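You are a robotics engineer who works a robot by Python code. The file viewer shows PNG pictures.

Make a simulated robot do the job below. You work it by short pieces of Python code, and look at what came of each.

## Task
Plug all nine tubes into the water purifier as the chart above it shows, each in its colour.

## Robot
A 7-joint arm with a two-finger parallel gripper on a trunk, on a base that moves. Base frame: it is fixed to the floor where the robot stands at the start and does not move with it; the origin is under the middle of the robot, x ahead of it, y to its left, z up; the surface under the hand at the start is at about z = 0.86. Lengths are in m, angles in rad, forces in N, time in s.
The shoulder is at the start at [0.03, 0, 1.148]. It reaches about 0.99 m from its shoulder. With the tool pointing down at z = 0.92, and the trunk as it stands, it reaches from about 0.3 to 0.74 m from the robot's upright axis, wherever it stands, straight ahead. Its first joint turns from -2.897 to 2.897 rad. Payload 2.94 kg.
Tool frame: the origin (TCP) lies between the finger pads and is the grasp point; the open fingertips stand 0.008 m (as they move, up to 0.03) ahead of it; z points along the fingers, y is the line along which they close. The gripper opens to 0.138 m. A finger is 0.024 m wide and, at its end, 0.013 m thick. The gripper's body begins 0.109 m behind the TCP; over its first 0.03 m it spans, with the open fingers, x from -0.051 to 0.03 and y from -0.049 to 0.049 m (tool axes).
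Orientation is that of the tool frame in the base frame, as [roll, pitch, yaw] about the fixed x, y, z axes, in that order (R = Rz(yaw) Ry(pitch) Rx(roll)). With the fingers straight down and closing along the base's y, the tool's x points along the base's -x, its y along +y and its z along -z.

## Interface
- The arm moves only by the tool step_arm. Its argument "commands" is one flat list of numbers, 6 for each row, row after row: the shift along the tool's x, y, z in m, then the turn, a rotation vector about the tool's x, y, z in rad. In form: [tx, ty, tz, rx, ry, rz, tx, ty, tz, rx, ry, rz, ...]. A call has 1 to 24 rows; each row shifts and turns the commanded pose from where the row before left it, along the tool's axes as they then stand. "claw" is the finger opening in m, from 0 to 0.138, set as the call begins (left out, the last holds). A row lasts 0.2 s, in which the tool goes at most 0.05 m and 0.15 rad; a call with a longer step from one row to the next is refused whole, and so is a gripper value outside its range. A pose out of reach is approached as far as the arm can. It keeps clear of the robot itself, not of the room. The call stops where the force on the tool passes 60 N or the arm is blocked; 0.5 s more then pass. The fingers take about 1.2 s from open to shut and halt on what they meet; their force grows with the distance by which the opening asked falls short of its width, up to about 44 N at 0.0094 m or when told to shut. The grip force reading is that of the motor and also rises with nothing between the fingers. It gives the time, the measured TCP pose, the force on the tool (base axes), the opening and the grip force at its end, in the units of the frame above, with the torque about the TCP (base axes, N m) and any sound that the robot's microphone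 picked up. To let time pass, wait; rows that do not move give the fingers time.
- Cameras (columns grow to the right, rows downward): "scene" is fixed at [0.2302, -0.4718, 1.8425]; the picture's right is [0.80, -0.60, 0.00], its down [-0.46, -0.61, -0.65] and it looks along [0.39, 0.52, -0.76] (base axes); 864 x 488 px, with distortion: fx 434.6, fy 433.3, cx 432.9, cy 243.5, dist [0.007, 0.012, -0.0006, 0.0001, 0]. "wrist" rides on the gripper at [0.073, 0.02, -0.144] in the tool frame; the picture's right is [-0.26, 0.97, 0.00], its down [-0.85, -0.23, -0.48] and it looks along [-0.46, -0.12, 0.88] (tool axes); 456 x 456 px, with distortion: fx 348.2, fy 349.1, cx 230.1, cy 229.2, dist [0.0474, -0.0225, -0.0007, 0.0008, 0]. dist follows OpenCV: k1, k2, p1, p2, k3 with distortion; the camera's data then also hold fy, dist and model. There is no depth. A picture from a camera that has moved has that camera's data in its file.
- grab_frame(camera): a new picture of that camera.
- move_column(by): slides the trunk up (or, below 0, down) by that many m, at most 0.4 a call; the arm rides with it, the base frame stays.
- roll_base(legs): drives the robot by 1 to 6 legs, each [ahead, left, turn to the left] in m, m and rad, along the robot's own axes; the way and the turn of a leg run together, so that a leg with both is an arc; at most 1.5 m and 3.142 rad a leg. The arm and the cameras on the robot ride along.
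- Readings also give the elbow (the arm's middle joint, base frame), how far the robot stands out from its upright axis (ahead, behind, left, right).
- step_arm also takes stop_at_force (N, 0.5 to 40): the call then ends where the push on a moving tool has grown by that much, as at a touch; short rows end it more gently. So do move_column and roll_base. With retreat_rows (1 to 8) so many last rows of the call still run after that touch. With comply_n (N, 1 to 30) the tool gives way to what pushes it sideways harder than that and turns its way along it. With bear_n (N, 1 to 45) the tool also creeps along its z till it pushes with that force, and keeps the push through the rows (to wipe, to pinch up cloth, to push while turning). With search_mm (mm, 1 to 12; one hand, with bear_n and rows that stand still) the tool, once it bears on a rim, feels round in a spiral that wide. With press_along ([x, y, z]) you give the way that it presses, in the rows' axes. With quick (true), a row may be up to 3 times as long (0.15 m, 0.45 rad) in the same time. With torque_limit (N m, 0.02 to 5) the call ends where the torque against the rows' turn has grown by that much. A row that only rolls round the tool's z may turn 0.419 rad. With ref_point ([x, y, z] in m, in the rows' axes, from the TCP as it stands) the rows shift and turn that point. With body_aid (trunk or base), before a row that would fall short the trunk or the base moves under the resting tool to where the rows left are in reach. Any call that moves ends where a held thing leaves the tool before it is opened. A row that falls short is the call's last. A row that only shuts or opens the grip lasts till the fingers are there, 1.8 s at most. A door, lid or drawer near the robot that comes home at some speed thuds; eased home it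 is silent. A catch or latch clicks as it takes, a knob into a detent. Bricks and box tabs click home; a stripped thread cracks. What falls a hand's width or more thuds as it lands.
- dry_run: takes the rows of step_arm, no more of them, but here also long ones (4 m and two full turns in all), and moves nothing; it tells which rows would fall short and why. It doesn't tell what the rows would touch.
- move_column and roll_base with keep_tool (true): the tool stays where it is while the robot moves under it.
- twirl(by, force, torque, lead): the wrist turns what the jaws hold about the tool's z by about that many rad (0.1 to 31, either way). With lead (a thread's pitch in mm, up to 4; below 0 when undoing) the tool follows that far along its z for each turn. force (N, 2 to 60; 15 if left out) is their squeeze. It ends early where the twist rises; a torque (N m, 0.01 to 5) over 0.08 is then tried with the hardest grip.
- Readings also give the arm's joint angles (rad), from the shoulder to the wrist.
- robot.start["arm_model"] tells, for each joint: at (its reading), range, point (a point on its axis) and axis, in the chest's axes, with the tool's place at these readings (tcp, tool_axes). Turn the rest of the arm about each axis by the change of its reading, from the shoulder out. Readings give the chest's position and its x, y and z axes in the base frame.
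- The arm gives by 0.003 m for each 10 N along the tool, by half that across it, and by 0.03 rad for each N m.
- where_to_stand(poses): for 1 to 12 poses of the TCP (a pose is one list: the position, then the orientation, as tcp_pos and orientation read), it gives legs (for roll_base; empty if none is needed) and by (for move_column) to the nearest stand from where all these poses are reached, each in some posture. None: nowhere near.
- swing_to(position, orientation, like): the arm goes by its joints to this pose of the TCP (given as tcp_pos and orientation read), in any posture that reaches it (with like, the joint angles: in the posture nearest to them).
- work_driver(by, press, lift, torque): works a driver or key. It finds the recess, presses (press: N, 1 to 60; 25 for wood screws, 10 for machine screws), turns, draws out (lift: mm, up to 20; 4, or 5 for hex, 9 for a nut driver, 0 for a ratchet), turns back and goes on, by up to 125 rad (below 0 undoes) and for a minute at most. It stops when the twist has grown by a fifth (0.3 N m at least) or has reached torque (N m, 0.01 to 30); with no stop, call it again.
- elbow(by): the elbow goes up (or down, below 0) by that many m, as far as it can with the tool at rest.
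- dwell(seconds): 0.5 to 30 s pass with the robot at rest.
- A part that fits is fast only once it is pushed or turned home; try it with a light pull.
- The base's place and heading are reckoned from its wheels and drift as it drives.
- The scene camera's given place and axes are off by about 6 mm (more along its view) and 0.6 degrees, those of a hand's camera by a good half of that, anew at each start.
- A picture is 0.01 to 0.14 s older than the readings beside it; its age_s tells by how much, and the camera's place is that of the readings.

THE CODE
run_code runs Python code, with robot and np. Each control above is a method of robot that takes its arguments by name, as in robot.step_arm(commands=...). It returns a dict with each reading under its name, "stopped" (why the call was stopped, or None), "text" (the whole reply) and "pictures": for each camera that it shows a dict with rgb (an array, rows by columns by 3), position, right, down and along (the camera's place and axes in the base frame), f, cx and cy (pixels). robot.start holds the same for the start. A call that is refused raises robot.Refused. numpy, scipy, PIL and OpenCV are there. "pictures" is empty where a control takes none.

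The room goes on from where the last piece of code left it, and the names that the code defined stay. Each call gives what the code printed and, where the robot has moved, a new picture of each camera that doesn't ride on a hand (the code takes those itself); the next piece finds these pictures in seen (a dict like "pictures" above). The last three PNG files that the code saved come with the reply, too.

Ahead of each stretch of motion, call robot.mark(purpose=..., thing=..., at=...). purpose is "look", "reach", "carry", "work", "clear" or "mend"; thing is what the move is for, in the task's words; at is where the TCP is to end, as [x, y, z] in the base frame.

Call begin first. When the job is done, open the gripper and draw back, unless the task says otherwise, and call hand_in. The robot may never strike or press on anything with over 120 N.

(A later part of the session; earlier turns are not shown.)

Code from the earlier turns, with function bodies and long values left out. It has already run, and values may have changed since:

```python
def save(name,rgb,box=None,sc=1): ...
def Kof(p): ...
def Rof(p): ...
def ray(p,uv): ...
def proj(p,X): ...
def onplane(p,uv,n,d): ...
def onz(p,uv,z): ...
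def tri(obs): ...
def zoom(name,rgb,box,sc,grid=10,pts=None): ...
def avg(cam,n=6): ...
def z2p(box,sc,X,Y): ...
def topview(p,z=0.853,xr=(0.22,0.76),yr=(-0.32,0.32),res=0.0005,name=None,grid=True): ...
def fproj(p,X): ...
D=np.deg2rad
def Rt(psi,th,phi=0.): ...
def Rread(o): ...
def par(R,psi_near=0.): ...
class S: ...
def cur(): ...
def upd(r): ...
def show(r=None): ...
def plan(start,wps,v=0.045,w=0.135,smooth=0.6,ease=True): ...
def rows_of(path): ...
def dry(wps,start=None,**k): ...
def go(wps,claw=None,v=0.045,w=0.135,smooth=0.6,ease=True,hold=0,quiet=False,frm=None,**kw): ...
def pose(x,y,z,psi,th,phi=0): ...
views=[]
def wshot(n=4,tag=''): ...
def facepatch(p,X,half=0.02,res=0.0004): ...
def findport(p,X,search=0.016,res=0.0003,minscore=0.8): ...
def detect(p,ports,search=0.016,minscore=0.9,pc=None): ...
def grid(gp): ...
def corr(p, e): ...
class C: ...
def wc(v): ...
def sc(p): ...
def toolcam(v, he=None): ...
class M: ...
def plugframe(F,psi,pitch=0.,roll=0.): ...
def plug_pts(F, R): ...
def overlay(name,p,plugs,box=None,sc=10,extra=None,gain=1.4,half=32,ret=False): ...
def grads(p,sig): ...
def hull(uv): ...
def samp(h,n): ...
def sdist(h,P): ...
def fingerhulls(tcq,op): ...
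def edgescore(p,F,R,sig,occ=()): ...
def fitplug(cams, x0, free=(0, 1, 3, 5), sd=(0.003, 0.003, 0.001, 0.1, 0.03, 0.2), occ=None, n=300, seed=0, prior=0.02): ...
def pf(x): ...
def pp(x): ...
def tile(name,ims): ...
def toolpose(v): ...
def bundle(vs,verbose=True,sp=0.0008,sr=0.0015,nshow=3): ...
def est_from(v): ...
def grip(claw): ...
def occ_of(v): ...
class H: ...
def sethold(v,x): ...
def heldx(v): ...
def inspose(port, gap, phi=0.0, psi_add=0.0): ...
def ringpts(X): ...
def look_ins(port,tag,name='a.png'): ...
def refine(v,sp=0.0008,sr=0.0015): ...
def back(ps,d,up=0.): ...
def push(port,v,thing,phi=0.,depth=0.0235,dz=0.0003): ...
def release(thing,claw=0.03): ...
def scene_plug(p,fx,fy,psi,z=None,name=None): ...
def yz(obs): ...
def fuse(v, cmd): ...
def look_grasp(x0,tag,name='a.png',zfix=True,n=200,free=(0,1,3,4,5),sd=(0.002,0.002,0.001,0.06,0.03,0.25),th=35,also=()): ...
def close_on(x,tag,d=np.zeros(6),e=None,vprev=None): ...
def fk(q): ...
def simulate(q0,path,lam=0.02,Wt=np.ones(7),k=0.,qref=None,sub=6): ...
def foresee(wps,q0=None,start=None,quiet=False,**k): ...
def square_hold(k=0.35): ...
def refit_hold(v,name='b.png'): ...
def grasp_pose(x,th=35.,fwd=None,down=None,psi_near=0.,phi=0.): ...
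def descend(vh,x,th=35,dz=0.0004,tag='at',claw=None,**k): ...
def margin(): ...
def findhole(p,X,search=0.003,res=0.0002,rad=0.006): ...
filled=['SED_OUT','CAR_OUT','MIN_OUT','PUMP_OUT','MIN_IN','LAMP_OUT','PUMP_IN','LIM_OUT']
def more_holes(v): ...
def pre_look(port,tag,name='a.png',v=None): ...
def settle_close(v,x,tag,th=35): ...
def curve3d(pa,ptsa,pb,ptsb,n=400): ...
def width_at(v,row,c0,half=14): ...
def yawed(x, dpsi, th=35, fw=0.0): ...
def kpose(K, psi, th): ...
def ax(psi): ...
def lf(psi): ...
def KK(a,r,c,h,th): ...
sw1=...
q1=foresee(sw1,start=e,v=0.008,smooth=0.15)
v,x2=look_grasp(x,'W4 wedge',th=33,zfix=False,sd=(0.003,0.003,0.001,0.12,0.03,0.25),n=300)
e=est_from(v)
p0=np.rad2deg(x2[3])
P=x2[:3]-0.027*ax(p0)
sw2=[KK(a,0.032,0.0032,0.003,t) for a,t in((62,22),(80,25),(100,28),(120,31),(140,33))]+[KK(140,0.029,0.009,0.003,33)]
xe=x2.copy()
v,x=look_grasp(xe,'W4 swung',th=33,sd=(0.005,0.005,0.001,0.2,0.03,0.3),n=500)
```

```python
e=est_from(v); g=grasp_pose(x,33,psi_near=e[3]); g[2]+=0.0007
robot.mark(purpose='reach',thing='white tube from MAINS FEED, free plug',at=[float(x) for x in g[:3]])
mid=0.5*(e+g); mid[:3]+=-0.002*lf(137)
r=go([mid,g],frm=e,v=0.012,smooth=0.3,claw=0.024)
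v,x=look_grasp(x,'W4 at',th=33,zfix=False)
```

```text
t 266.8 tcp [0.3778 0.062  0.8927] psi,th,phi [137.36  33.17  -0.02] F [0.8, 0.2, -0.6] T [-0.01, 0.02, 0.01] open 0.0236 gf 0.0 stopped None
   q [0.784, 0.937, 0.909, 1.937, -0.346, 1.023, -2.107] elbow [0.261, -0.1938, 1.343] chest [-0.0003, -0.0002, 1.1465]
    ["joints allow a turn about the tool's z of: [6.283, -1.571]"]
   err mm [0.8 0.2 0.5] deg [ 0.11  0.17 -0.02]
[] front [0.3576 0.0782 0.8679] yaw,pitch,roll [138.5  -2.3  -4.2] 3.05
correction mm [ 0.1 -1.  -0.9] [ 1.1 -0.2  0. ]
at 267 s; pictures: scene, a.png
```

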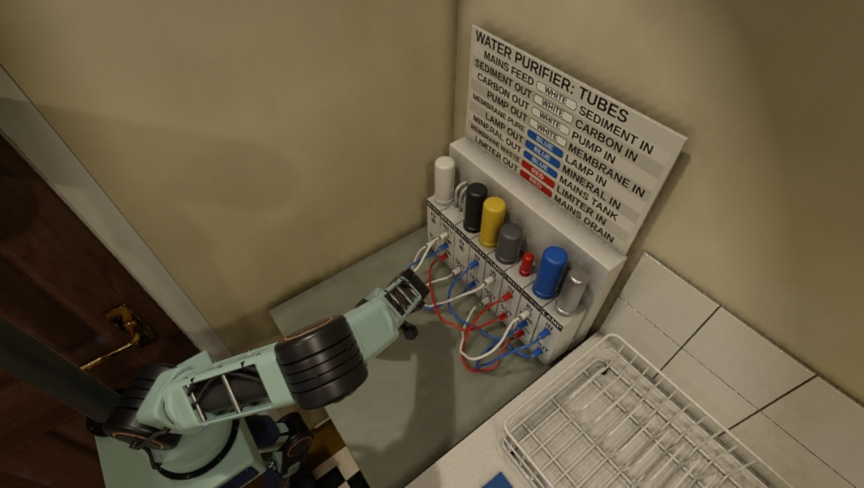

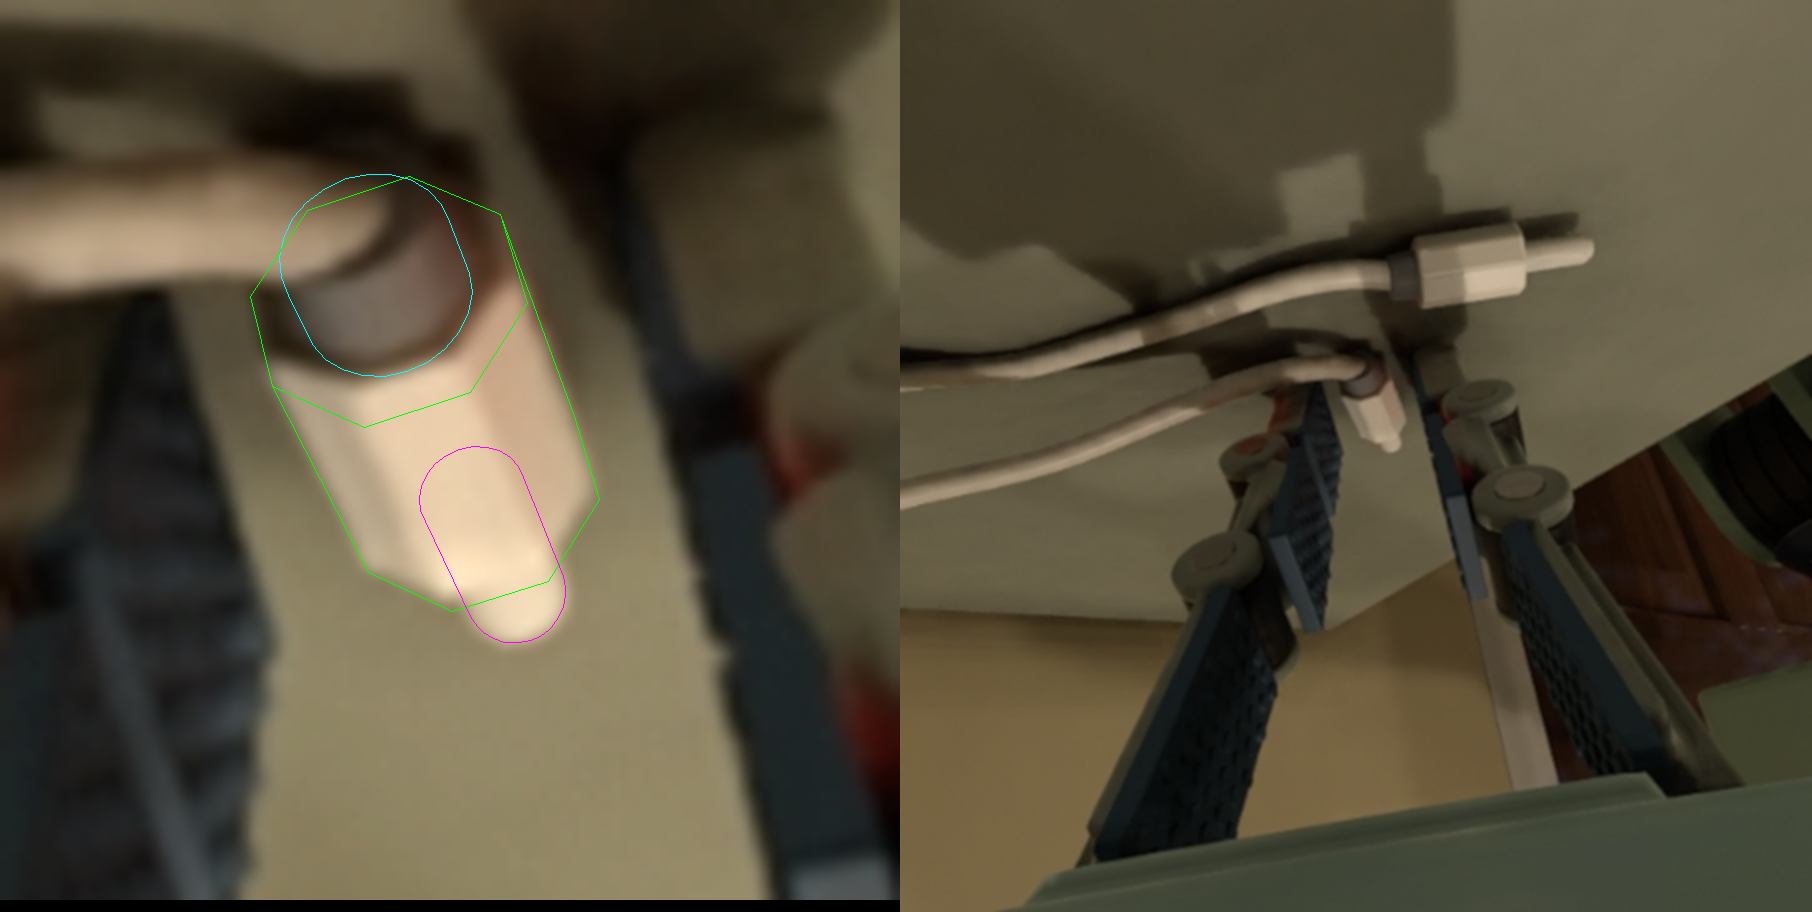

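```python
v,x=settle_close(v,x,'W4 held',th=33)
e=est_from(v); tgt=inspose('SED_IN',0.0045); print(np.round(e,3),np.round(tgt,4))
wp=[e+[0.0,0.003,0.028,0,0,0],pose(0.395,0.12,0.975,112,32),pose(0.46,0.185,1.025,65,30),pose(0.56,0.198,1.045,22,32),tgt+[-0.035,0.002,0.01,0,0,0],tgt-[0.01,0,0,0,0,0],tgt]
foresee(wp+[inspose('SED_IN',-0.02)],start=e,w=0.14); r=dry(wp,start=e)
```

```text
along -0.7 mm, adjust False
t 267.6 tcp [0.3776 0.0621 0.8926] psi,th,phi [137.36  33.17  -0.02] F [0.0, -0.5, -0.4] T [-0.01, -0.01, 0.01] open 0.0148 gf 43.8 stopped None
   q [0.784, 0.937, 0.909, 1.937, -0.346, 1.023, -2.107] elbow [0.261, -0.1938, 1.343] chest [-0.0003, -0.0001, 1.1465]
    ['mean force: [0.13, -0.08, -0.28]', "joints allow a turn about the tool's z of: [6.283, -1.571]"]
front [0.3567 0.0783 0.8679] yaw,pitch,roll [139.   -2.4   0.8] 3.05
in hand: front [-0.0092  0.0016  0.0351] axis [-0.813  0.028  0.582] tilt 35.6 side 1.6
body front ahead of pad corner: 2.6 mm
[ 0.378  0.061  0.892  2.397  0.579 -0.001] [ 0.6657  0.1837  1.013  -0.0099  0.6213  0.    ]
22 rows; elbow y -0.19..0.12 zmin 1.34; wrist y -0.04..0.19 xmax 0.53; cam xmax 0.53 y -0.06..0.21 zmin 0.972; err 0.0014; max dq 0.27 
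    margins [2.   1.12 1.51 0.41 2.52 0.96 0.89] end q [-0.53  0.63 -0.25  1.61 -0.22  0.34  0.57] elbow [0.24 0.11 1.42]
21 rows; every row is in reach
at 268 s; pictures: scene, b.png
```

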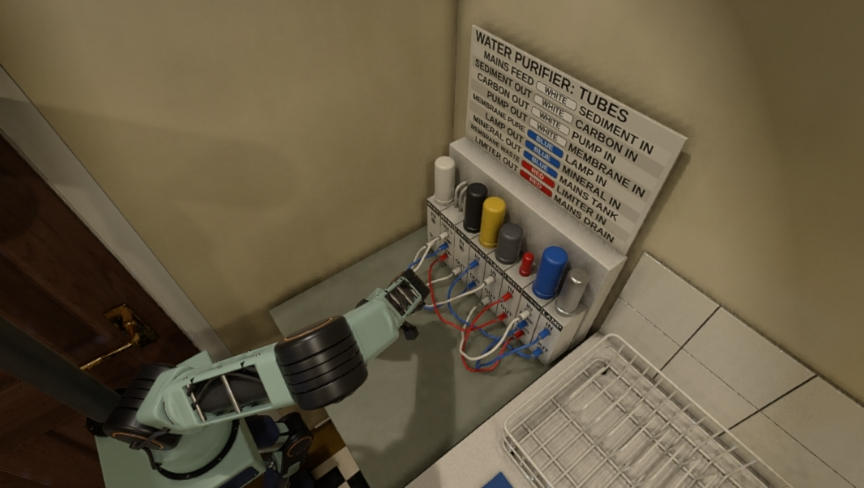

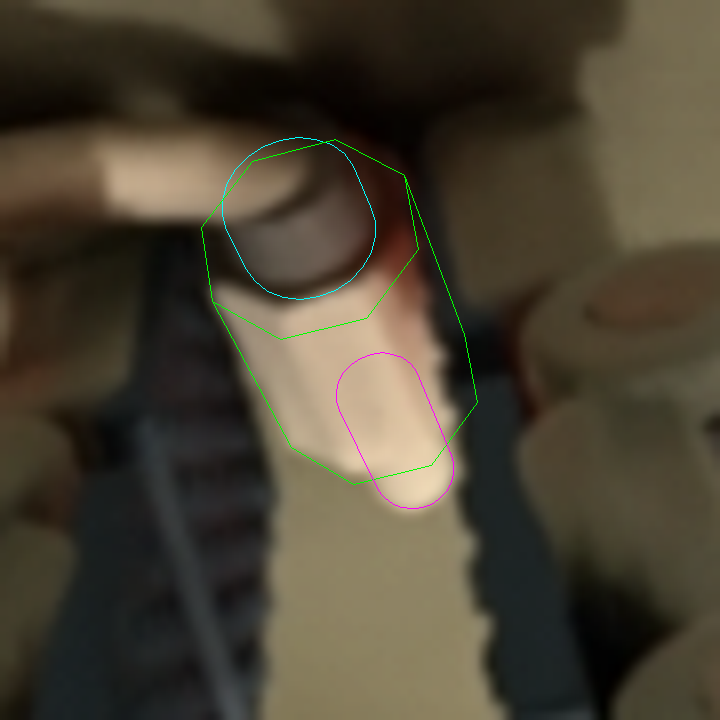

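```python
robot.mark(purpose='carry',thing='white tube plug to SEDIMENT IN',at=[float(x) for x in tgt[:3]])
r=go(wp,frm=e,w=0.14)
v=pre_look('SED_IN','SED_IN pre')
refit_hold(v); margin()
v=pre_look('SED_IN','SED_IN pre',v=v)
```

```text
t 272.3 tcp [0.6672 0.1845 1.0115] psi,th,phi [-0.61 35.98 -0.17] F [0.4, 0.8, 0.0] T [0.01, -0.02, -0.03] open 0.0148 gf 44.2 stopped None
   q [-0.597, 0.586, -0.298, 1.702, -0.251, 0.3, 0.625] elbow [0.2249, 0.1205, 1.429] chest [-0.0002, -0.0001, 1.1465]
    ["joints allow a turn about the tool's z of: [3.491, -4.363]"]
   err mm [ 1.5  0.8 -1.5] deg [-0.05  0.38 -0.17]
['CAR_IN'] front [0.6945 0.1858 0.9897] yaw,pitch,roll [-0.1  0.4  0.6] tip-port mm [-3.7  0.4  0. ]
refit front [0.6945 0.1849 0.9889] yaw,pitch,roll [0.6 1.4 1.6] 2.81 was front [0.6945 0.1858 0.9897] yaw,pitch,roll [-0.1  0.4  0.6]
in hand: front [-0.0087  0.0011  0.0357] axis [-0.824  0.021  0.566] tilt 34.5 side 1.2
body front ahead of pad corner: 2.4 mm
['CAR_IN'] front [0.6945 0.1851 0.9889] yaw,pitch,roll [-0.   1.4  1.6] tip-port mm [-3.7 -0.3 -0.4]
at 272 s; pictures: scene, b.png, a.png
```

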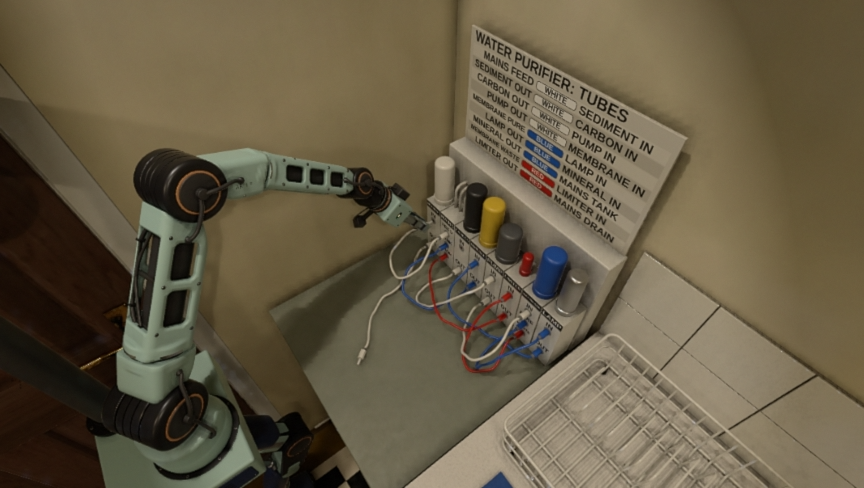

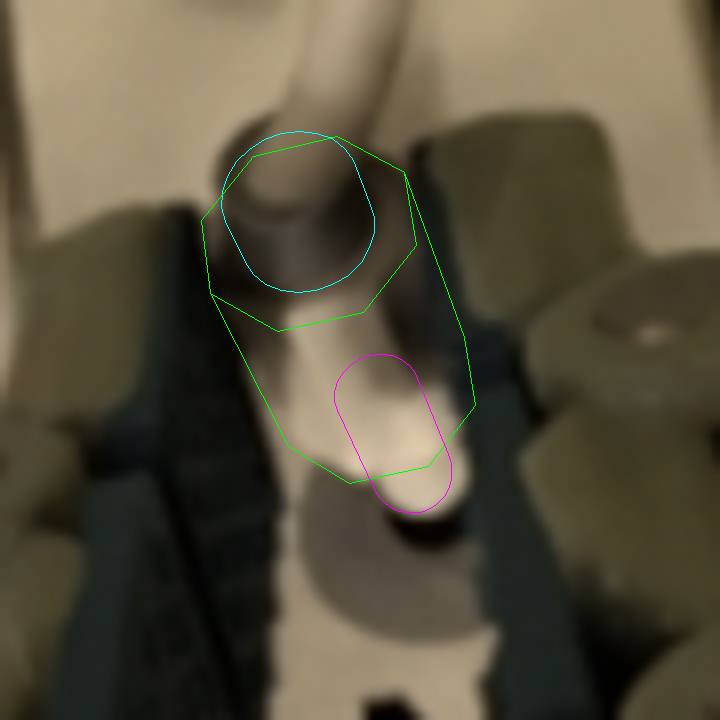

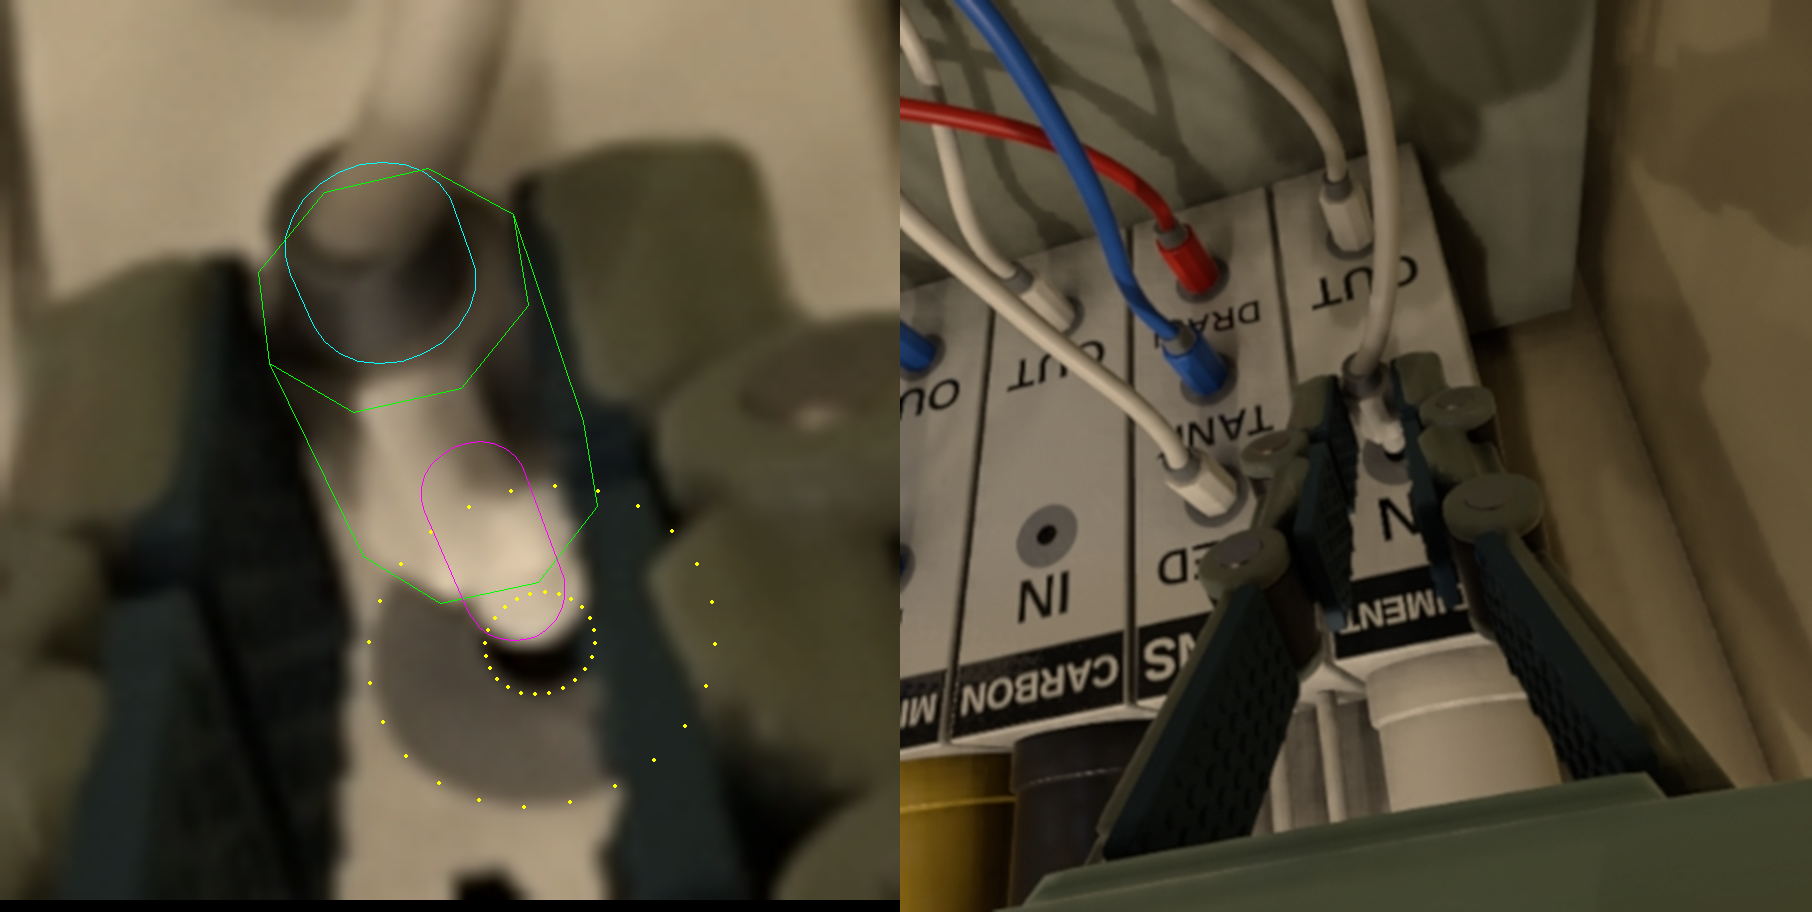

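```python
H.tip=H.tip+[0,0.0005,0]; H.F=H.F+[0,0.0003,0]
ok=push('SED_IN',v,'white tube plug into SEDIMENT IN',dz=-0.0002)
if ok:
    release('white tube plug'); filled.append('SED_IN')
p=avg('scene',4); topview(sc(p),z=C.zp,xr=(0.24,0.74),yr=(-0.32,0.32),res=0.0005,name='c.png')
vv=wshot(tag='SED_IN done'); save('b.png',vv['rgb'],sc=2)
```

```text
t 274.3 tcp [0.6878 0.1839 1.0144] psi,th,phi [-0.67 33.46  0.17] F [-13.4, 1.0, 2.4] T [0.04, 0.35, -0.03] open 0.0148 gf 44.0 stopped None
   q [-0.497, 0.634, -0.206, 1.576, -0.206, 0.401, 0.545] elbow [0.2436, 0.1066, 1.4168] chest [-0.0021, 0.0012, 1.147]
    ["joints allow a turn about the tool's z of: [3.316, -4.189]", 'heard: snap']
   err mm [-6.4 -0.   0.4] deg [-0.07 -1.06  0.17]
snap True tip-port mm [16.6 -0.  -0.6]
t 275.1 tcp [0.6874 0.1838 1.0141] psi,th,phi [-0.54 34.44  0.26] F [2.9, 2.0, -0.9] T [0.04, 0.03, 0.03] open 0.0148 gf 43.3 stopped None
   q [-0.511, 0.621, -0.222, 1.604, -0.215, 0.368, 0.557] elbow [0.2442, 0.1098, 1.4211] chest [0.0011, 0.0002, 1.1466]
    ["joints allow a turn about the tool's z of: [3.491, -4.189]"]
   err mm [ 2.3 -0.1  0.1] deg [ 0.05 -0.08  0.26]
after pull: tip-port mm [16.7  0.  -0.2]
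released 0.0296 [-0.2, -0.3, -0.3]
at 276 s; pictures: scene, c.png, b.png
```

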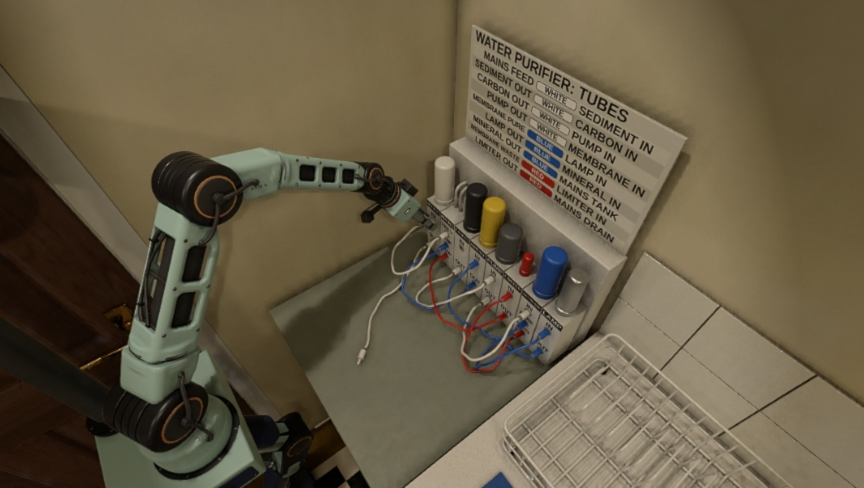

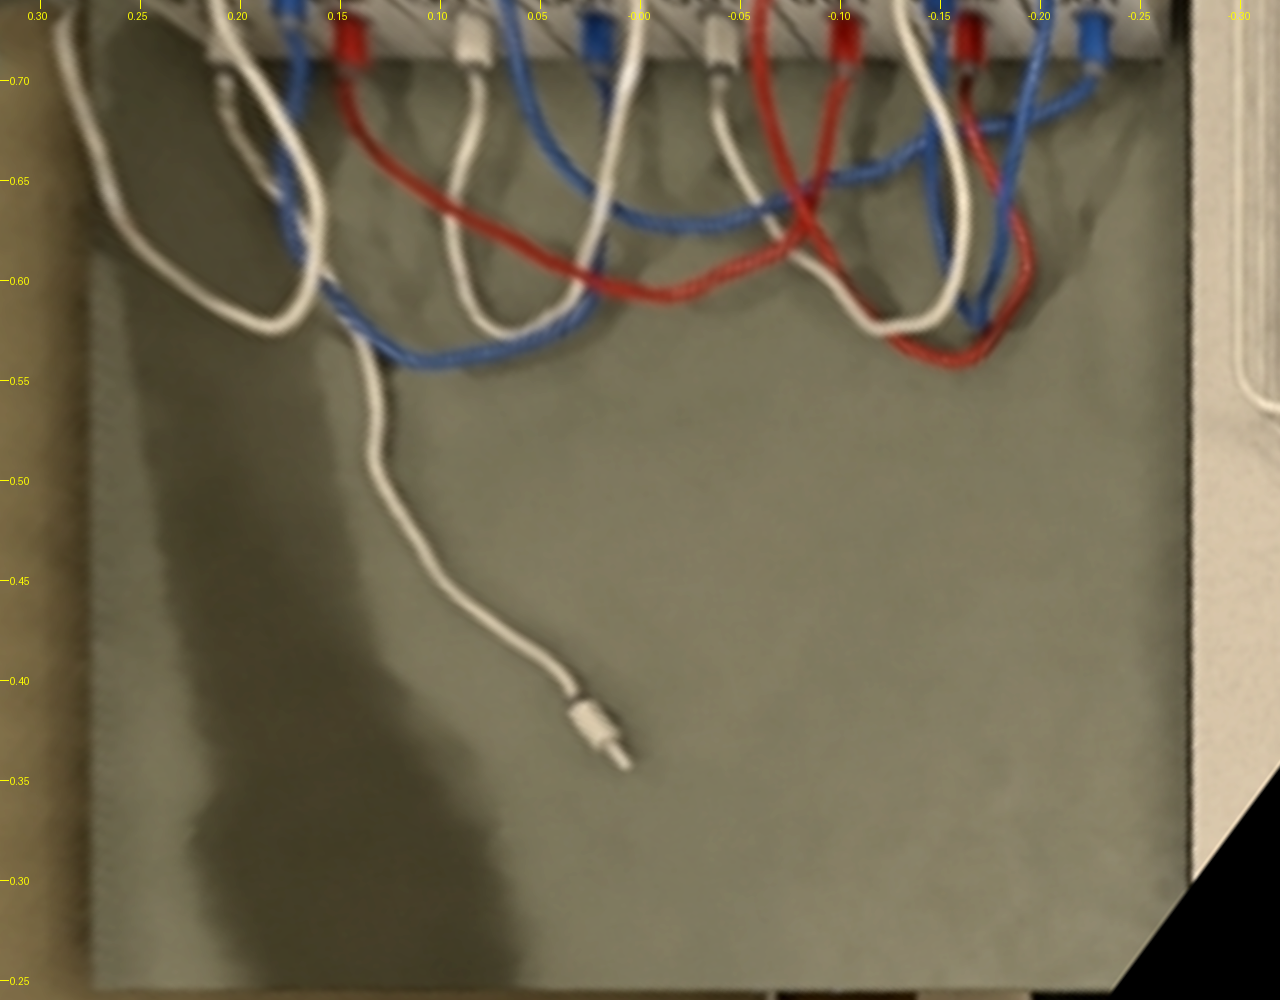

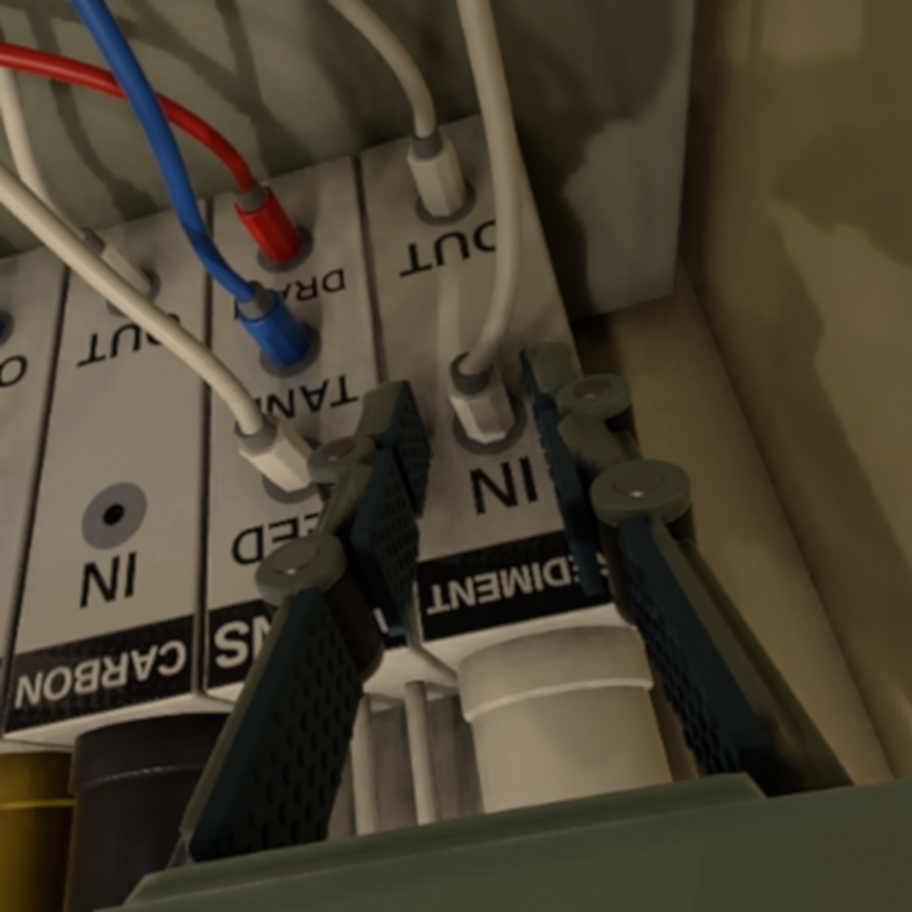

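```python
xs=scene_plug(p,0.369,0.016,-142,name='a.png'); x0=xs.copy(); x0[0]-=0.002
e=S.cmd.copy(); print(np.round(e,4),np.round(cur(),4)); e[:3]=0.5*(e[:3]+cur()[:3]-[0.0015,0,0])
for th in (33,28):
    g=grasp_pose(x0,th,psi_near=D(-150)); g[2]+=0.0012; hov=back(g,0.008,0.02)
    wp=[back(e,0.04,0.005),pose(0.58,0.11,1.06,-10,22),pose(0.49,0.02,1.04,-65,10),pose(0.41,0.02,0.975,-122,20),hov,back(g,0.001,0.006),g]
    q1=foresee(wp,start=e,w=0.145)
```

```text
scene fit front [0.369  0.0165 0.8679] yaw,pitch,roll [-141.4    0.     0. ] 3.97
[ 0.6851  0.1839  1.014  -0.0104  0.6024  0.    ] [ 0.6846  0.1838  1.0144 -0.0079  0.603   0.0054]
23 rows; elbow y 0.06..0.17 zmin 1.37; wrist y 0.07..0.19 xmax 0.53; cam xmax 0.53 y 0.11..0.21 zmin 0.972; err 0.0014; max dq 0.16 
    margins [2.1  1.22 1.92 0.59 2.64 0.84 0.5 ] end q [-0.72  0.84 -0.61  1.81  0.19  1.13  2.51] elbow [0.26 0.17 1.37]
23 rows; elbow y 0.06..0.16 zmin 1.39; wrist y 0.07..0.19 xmax 0.53; cam xmax 0.53 y 0.11..0.21 zmin 0.986; err 0.0014; max dq 0.16 
    margins [2.1  1.29 1.92 0.59 2.64 0.93 0.52] end q [-0.72  0.77 -0.61  1.89  0.21  1.04  2.48] elbow [0.25 0.16 1.39]
at 276 s; pictures: a.png
```

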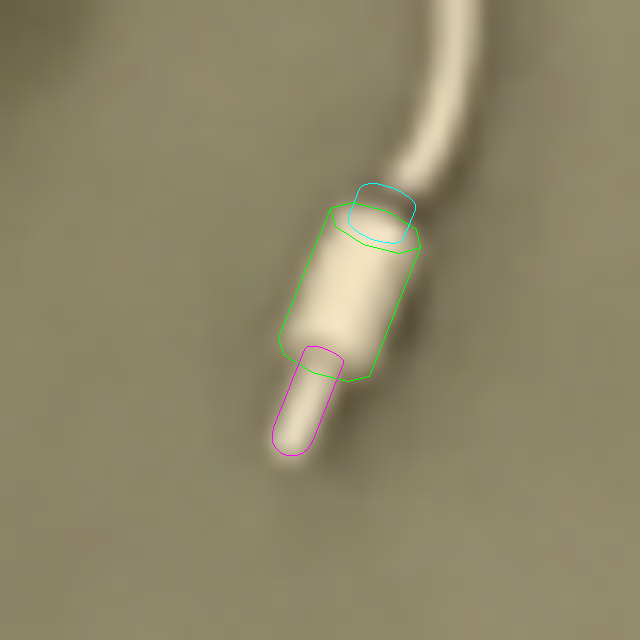

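```python
vs=[u for u in views if u['tag'] in('W4 wedge','W4 swung','W4 at')]
x1,s=fitplug([wc(u) for u in vs],x0,free=(0,1,3,5),sd=(0.002,0.002,0.001,0.05,0.03,0.25),n=200); print(pp(x1),s)
if np.linalg.norm(x1[:2]-x0[:2])<0.004: x0=x1
g=grasp_pose(x0,33,psi_near=D(-150)); g[2]+=0.0012; hov=back(g,0.008,0.02)
wp=[back(e,0.04,0.005),pose(0.58,0.11,1.06,-10,22),pose(0.49,0.02,1.04,-65,10),pose(0.41,0.02,0.975,-122,20),hov,back(g,0.001,0.006),g]
q1=foresee(wp,start=e,w=0.145)
tg=pose(0.666,0.065,1.013,0,34)
wc_=[g+[0.002,0,0.028,0,0,0],pose(0.41,0.005,0.985,-120,24),pose(0.48,0.0,1.035,-68,16),pose(0.565,0.045,1.05,-20,27),tg+[-0.035,-0.002,0.01,0,0,0],tg]
foresee(wc_,q0=q1,start=g,w=0.14)
robot.mark(purpose='reach',thing='white tube from SEDIMENT OUT, free plug',at=[float(x) for x in g[:3]])
r=go(wp,frm=e,claw=0.028,w=0.145)
v,x=look_grasp(x0,'W1 at',th=33)
```

```text
front [0.3677 0.0147 0.8679] yaw,pitch,roll [-141.6    0.    -5.7] 2.7925630860358552
23 rows; elbow y 0.06..0.17 zmin 1.37; wrist y 0.07..0.19 xmax 0.53; cam xmax 0.53 y 0.11..0.21 zmin 0.972; err 0.0014; max dq 0.16 
    margins [2.1  1.22 1.92 0.59 2.64 0.84 0.5 ] end q [-0.72  0.84 -0.61  1.81  0.19  1.13  2.5 ] elbow [0.26 0.17 1.37]
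21 rows; elbow y 0.04..0.17 zmin 1.37; wrist y 0.06..0.12 xmax 0.51; cam xmax 0.52 y 0.08..0.13 zmin 0.972; err 0.0000; max dq 0.17 
    margins [2.09 1.22 1.9  0.59 2.57 0.84 0.5 ] end q [-0.18  0.51 -0.06  1.79 -0.18  0.26  0.3 ] elbow [0.23 0.04 1.45]
t 280.8 tcp [0.3885 0.03   0.8956] psi,th,phi [-141.56   33.35   -0.27] F [0.4, 0.4, -1.0] T [0.0, 0.02, -0.02] open 0.0281 gf 0.0 stopped None
   q [-0.705, 0.829, -0.597, 1.813, 0.175, 1.14, 2.512] elbow [0.2572, 0.1709, 1.367] chest [0.0007, -0.0, 1.1466]
    ["joints allow a turn about the tool's z of: [1.222, -6.283]"]
   err mm [-0.4 -1.5  2.9] deg [ 0.08  0.35 -0.27]
[] front [0.3701 0.0159 0.8679] yaw,pitch,roll [-142.    -1.9  -13. ] 2.91
correction mm [ 2.7  2.6 -2.8] [-0.5 -0.2  0.2]
at 281 s; pictures: scene, a.png
```

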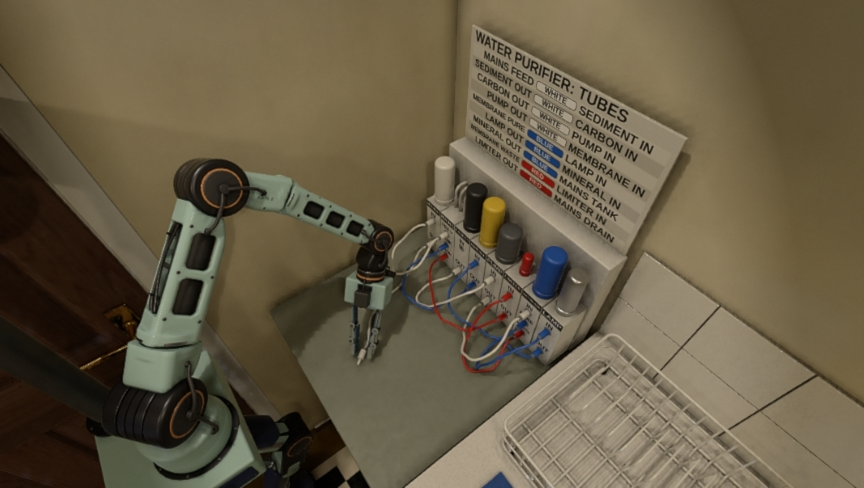

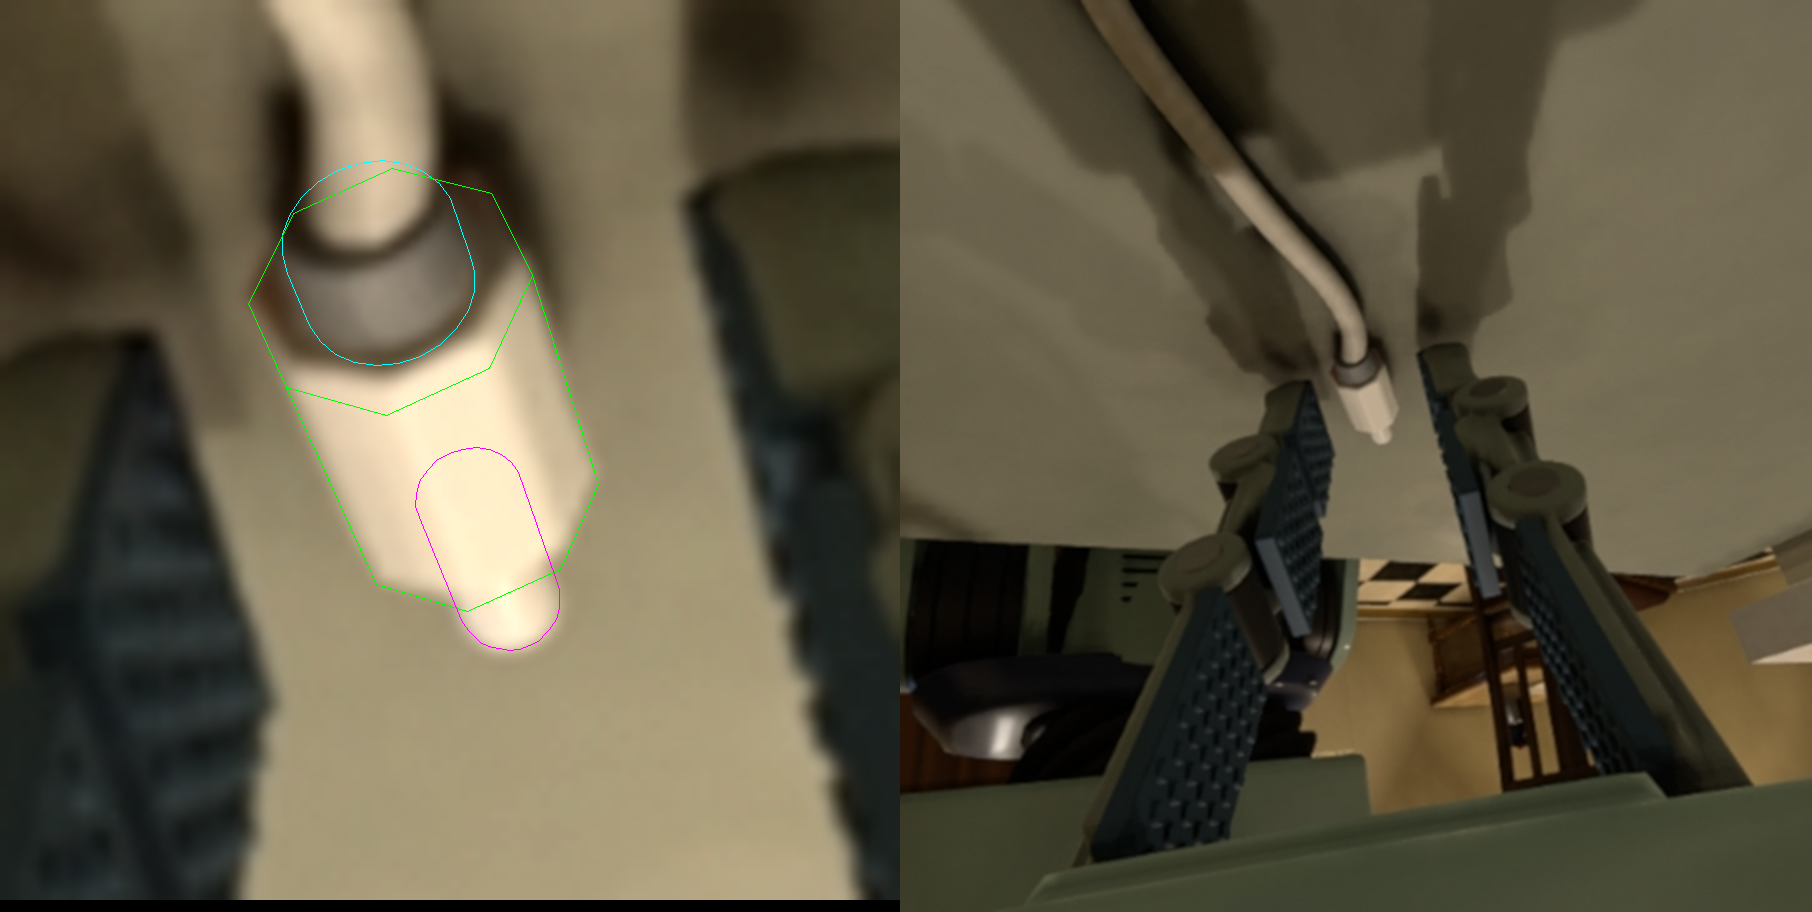

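```python
e=est_from(v)
v,x=close_on(x,'W1 held',d=np.array([0.0019,0.0018,-0.0028,0,0,0]),e=e); square_hold(); margin()
e=est_from(v); tgt=inspose('CAR_IN',0.0045); print(np.round(e,4),np.round(tgt,4),np.round(S.cmd,4))
```

```text
t 282.1 tcp [0.3895 0.0326 0.8914] psi,th,phi [-141.5    33.23   -0.27] F [-0.6, 1.8, 0.8] T [0.0, -0.02, 0.01] open 0.015 gf 44.1 stopped None
   q [-0.703, 0.841, -0.592, 1.801, 0.18, 1.14, 2.513] elbow [0.2618, 0.1707, 1.3651] chest [0.0006, -0.0, 1.1466]
    ['mean force: [-0.15, 0.09, 0.17]', "joints allow a turn about the tool's z of: [1.222, -6.283]"]
front [0.3683 0.0137 0.8679] yaw,pitch,roll [-143.6   -2.1  -20.8] 3.07
in hand: front [-0.0111  0.0006  0.0355] axis [-0.815 -0.036  0.578] tilt 35.3 side -2.1
body front ahead of pad corner: 4.3 mm
[ 0.3905  0.032   0.8915 -2.4706  0.5796 -0.0042] [0.6641 0.0648 1.0123 0.0127 0.6168 0.    ] [ 0.3907  0.0318  0.8915 -2.471   0.5796 -0.0034]
at 282 s; pictures: scene, b.png
```

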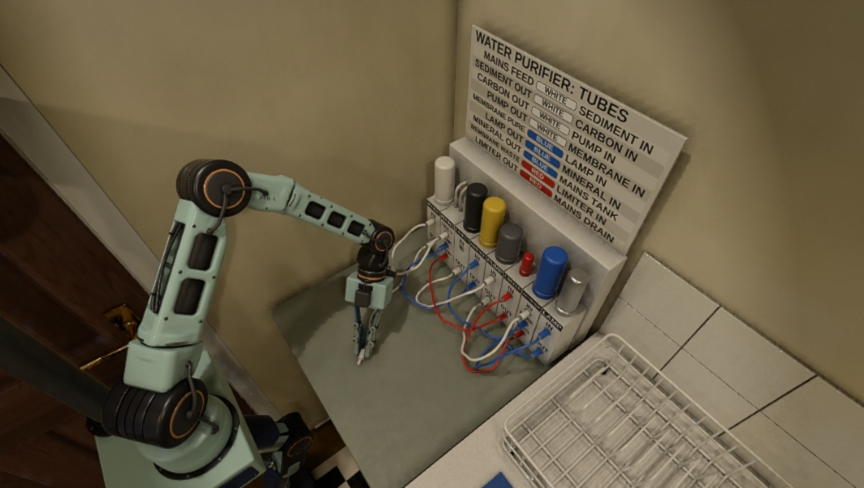

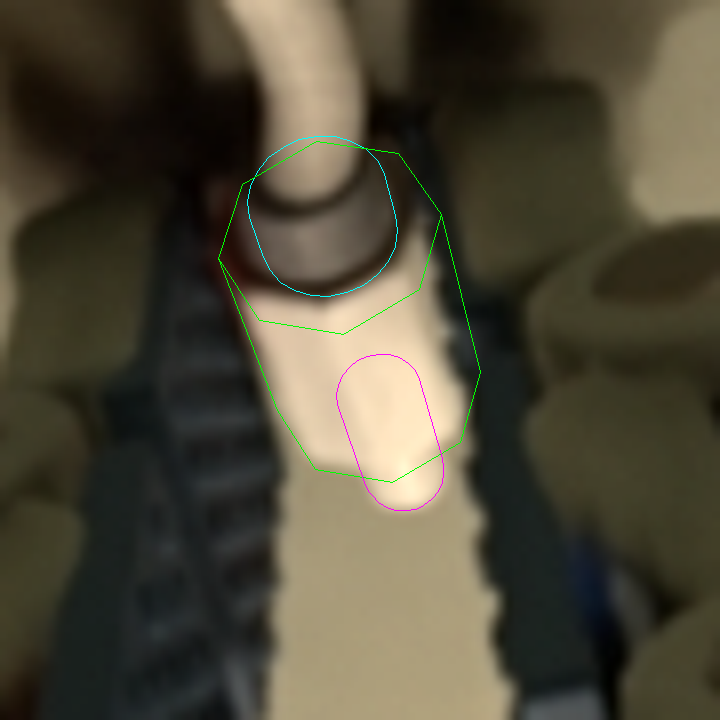

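```python
wp=[e+[0.004,0.002,0.028,0,0,0],pose(0.422,0.022,0.98,-120,24),pose(0.487,0.014,1.03,-68,16),pose(0.565,0.047,1.05,-20,27),tgt+[-0.035,-0.002,0.01,0,0,0],tgt-[0.01,0,0,0,0,0],tgt]
foresee(wp,start=e,w=0.14)
robot.mark(purpose='carry',thing='white tube plug to CARBON IN',at=[float(x) for x in tgt[:3]])
r=go(wp,frm=e,w=0.14)
v=pre_look('CAR_IN','CAR_IN pre')
refit_hold(v); margin()
v=pre_look('CAR_IN','CAR_IN pre',v=v)
```

```text
22 rows; elbow y 0.03..0.17 zmin 1.37; wrist y 0.06..0.13 xmax 0.51; cam xmax 0.53 y 0.08..0.15 zmin 0.971; err 0.0014; max dq 0.15 
    margins [2.11 1.22 1.94 0.61 2.55 0.83 0.49] end q [-0.16  0.5  -0.04  1.82 -0.23  0.21  0.33] elbow [0.23 0.03 1.45]
t 287.0 tcp [0.6625 0.0656 1.012 ] psi,th,phi [ 0.69 35.7   0.12] F [-0.1, -0.5, -1.2] T [-0.01, -0.01, 0.02] open 0.015 gf 44.0 stopped None
   q [-0.18, 0.496, -0.058, 1.831, -0.239, 0.202, 0.347] elbow [0.2283, 0.0347, 1.4485] chest [0.0006, 0.0001, 1.1466]
    ["joints allow a turn about the tool's z of: [3.84, -4.189]"]
   err mm [-1.6  0.8 -0.3] deg [-0.03  0.36  0.12]
[] front [0.6928 0.0659 0.9897] yaw,pitch,roll [ -0.1   0.3 -20.4] tip-port mm [-5.4  0.5 -0. ]
refit front [0.6928 0.0657 0.989 ] yaw,pitch,roll [ -1.4   3.2 -16. ] 3.43 was front [0.6928 0.0659 0.9897] yaw,pitch,roll [ -0.1   0.3 -20.4]
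in hand: front [-0.0107 -0.      0.036 ] axis [-0.844 -0.035  0.535] tilt 32.4 side -2.0
body front ahead of pad corner: 3.8 mm
[] front [0.6928 0.0654 0.989 ] yaw,pitch,roll [ -0.4   3.2 -16. ] tip-port mm [-5.4 -0.1  0.1]
at 288 s; pictures: scene, b.png, a.png
```

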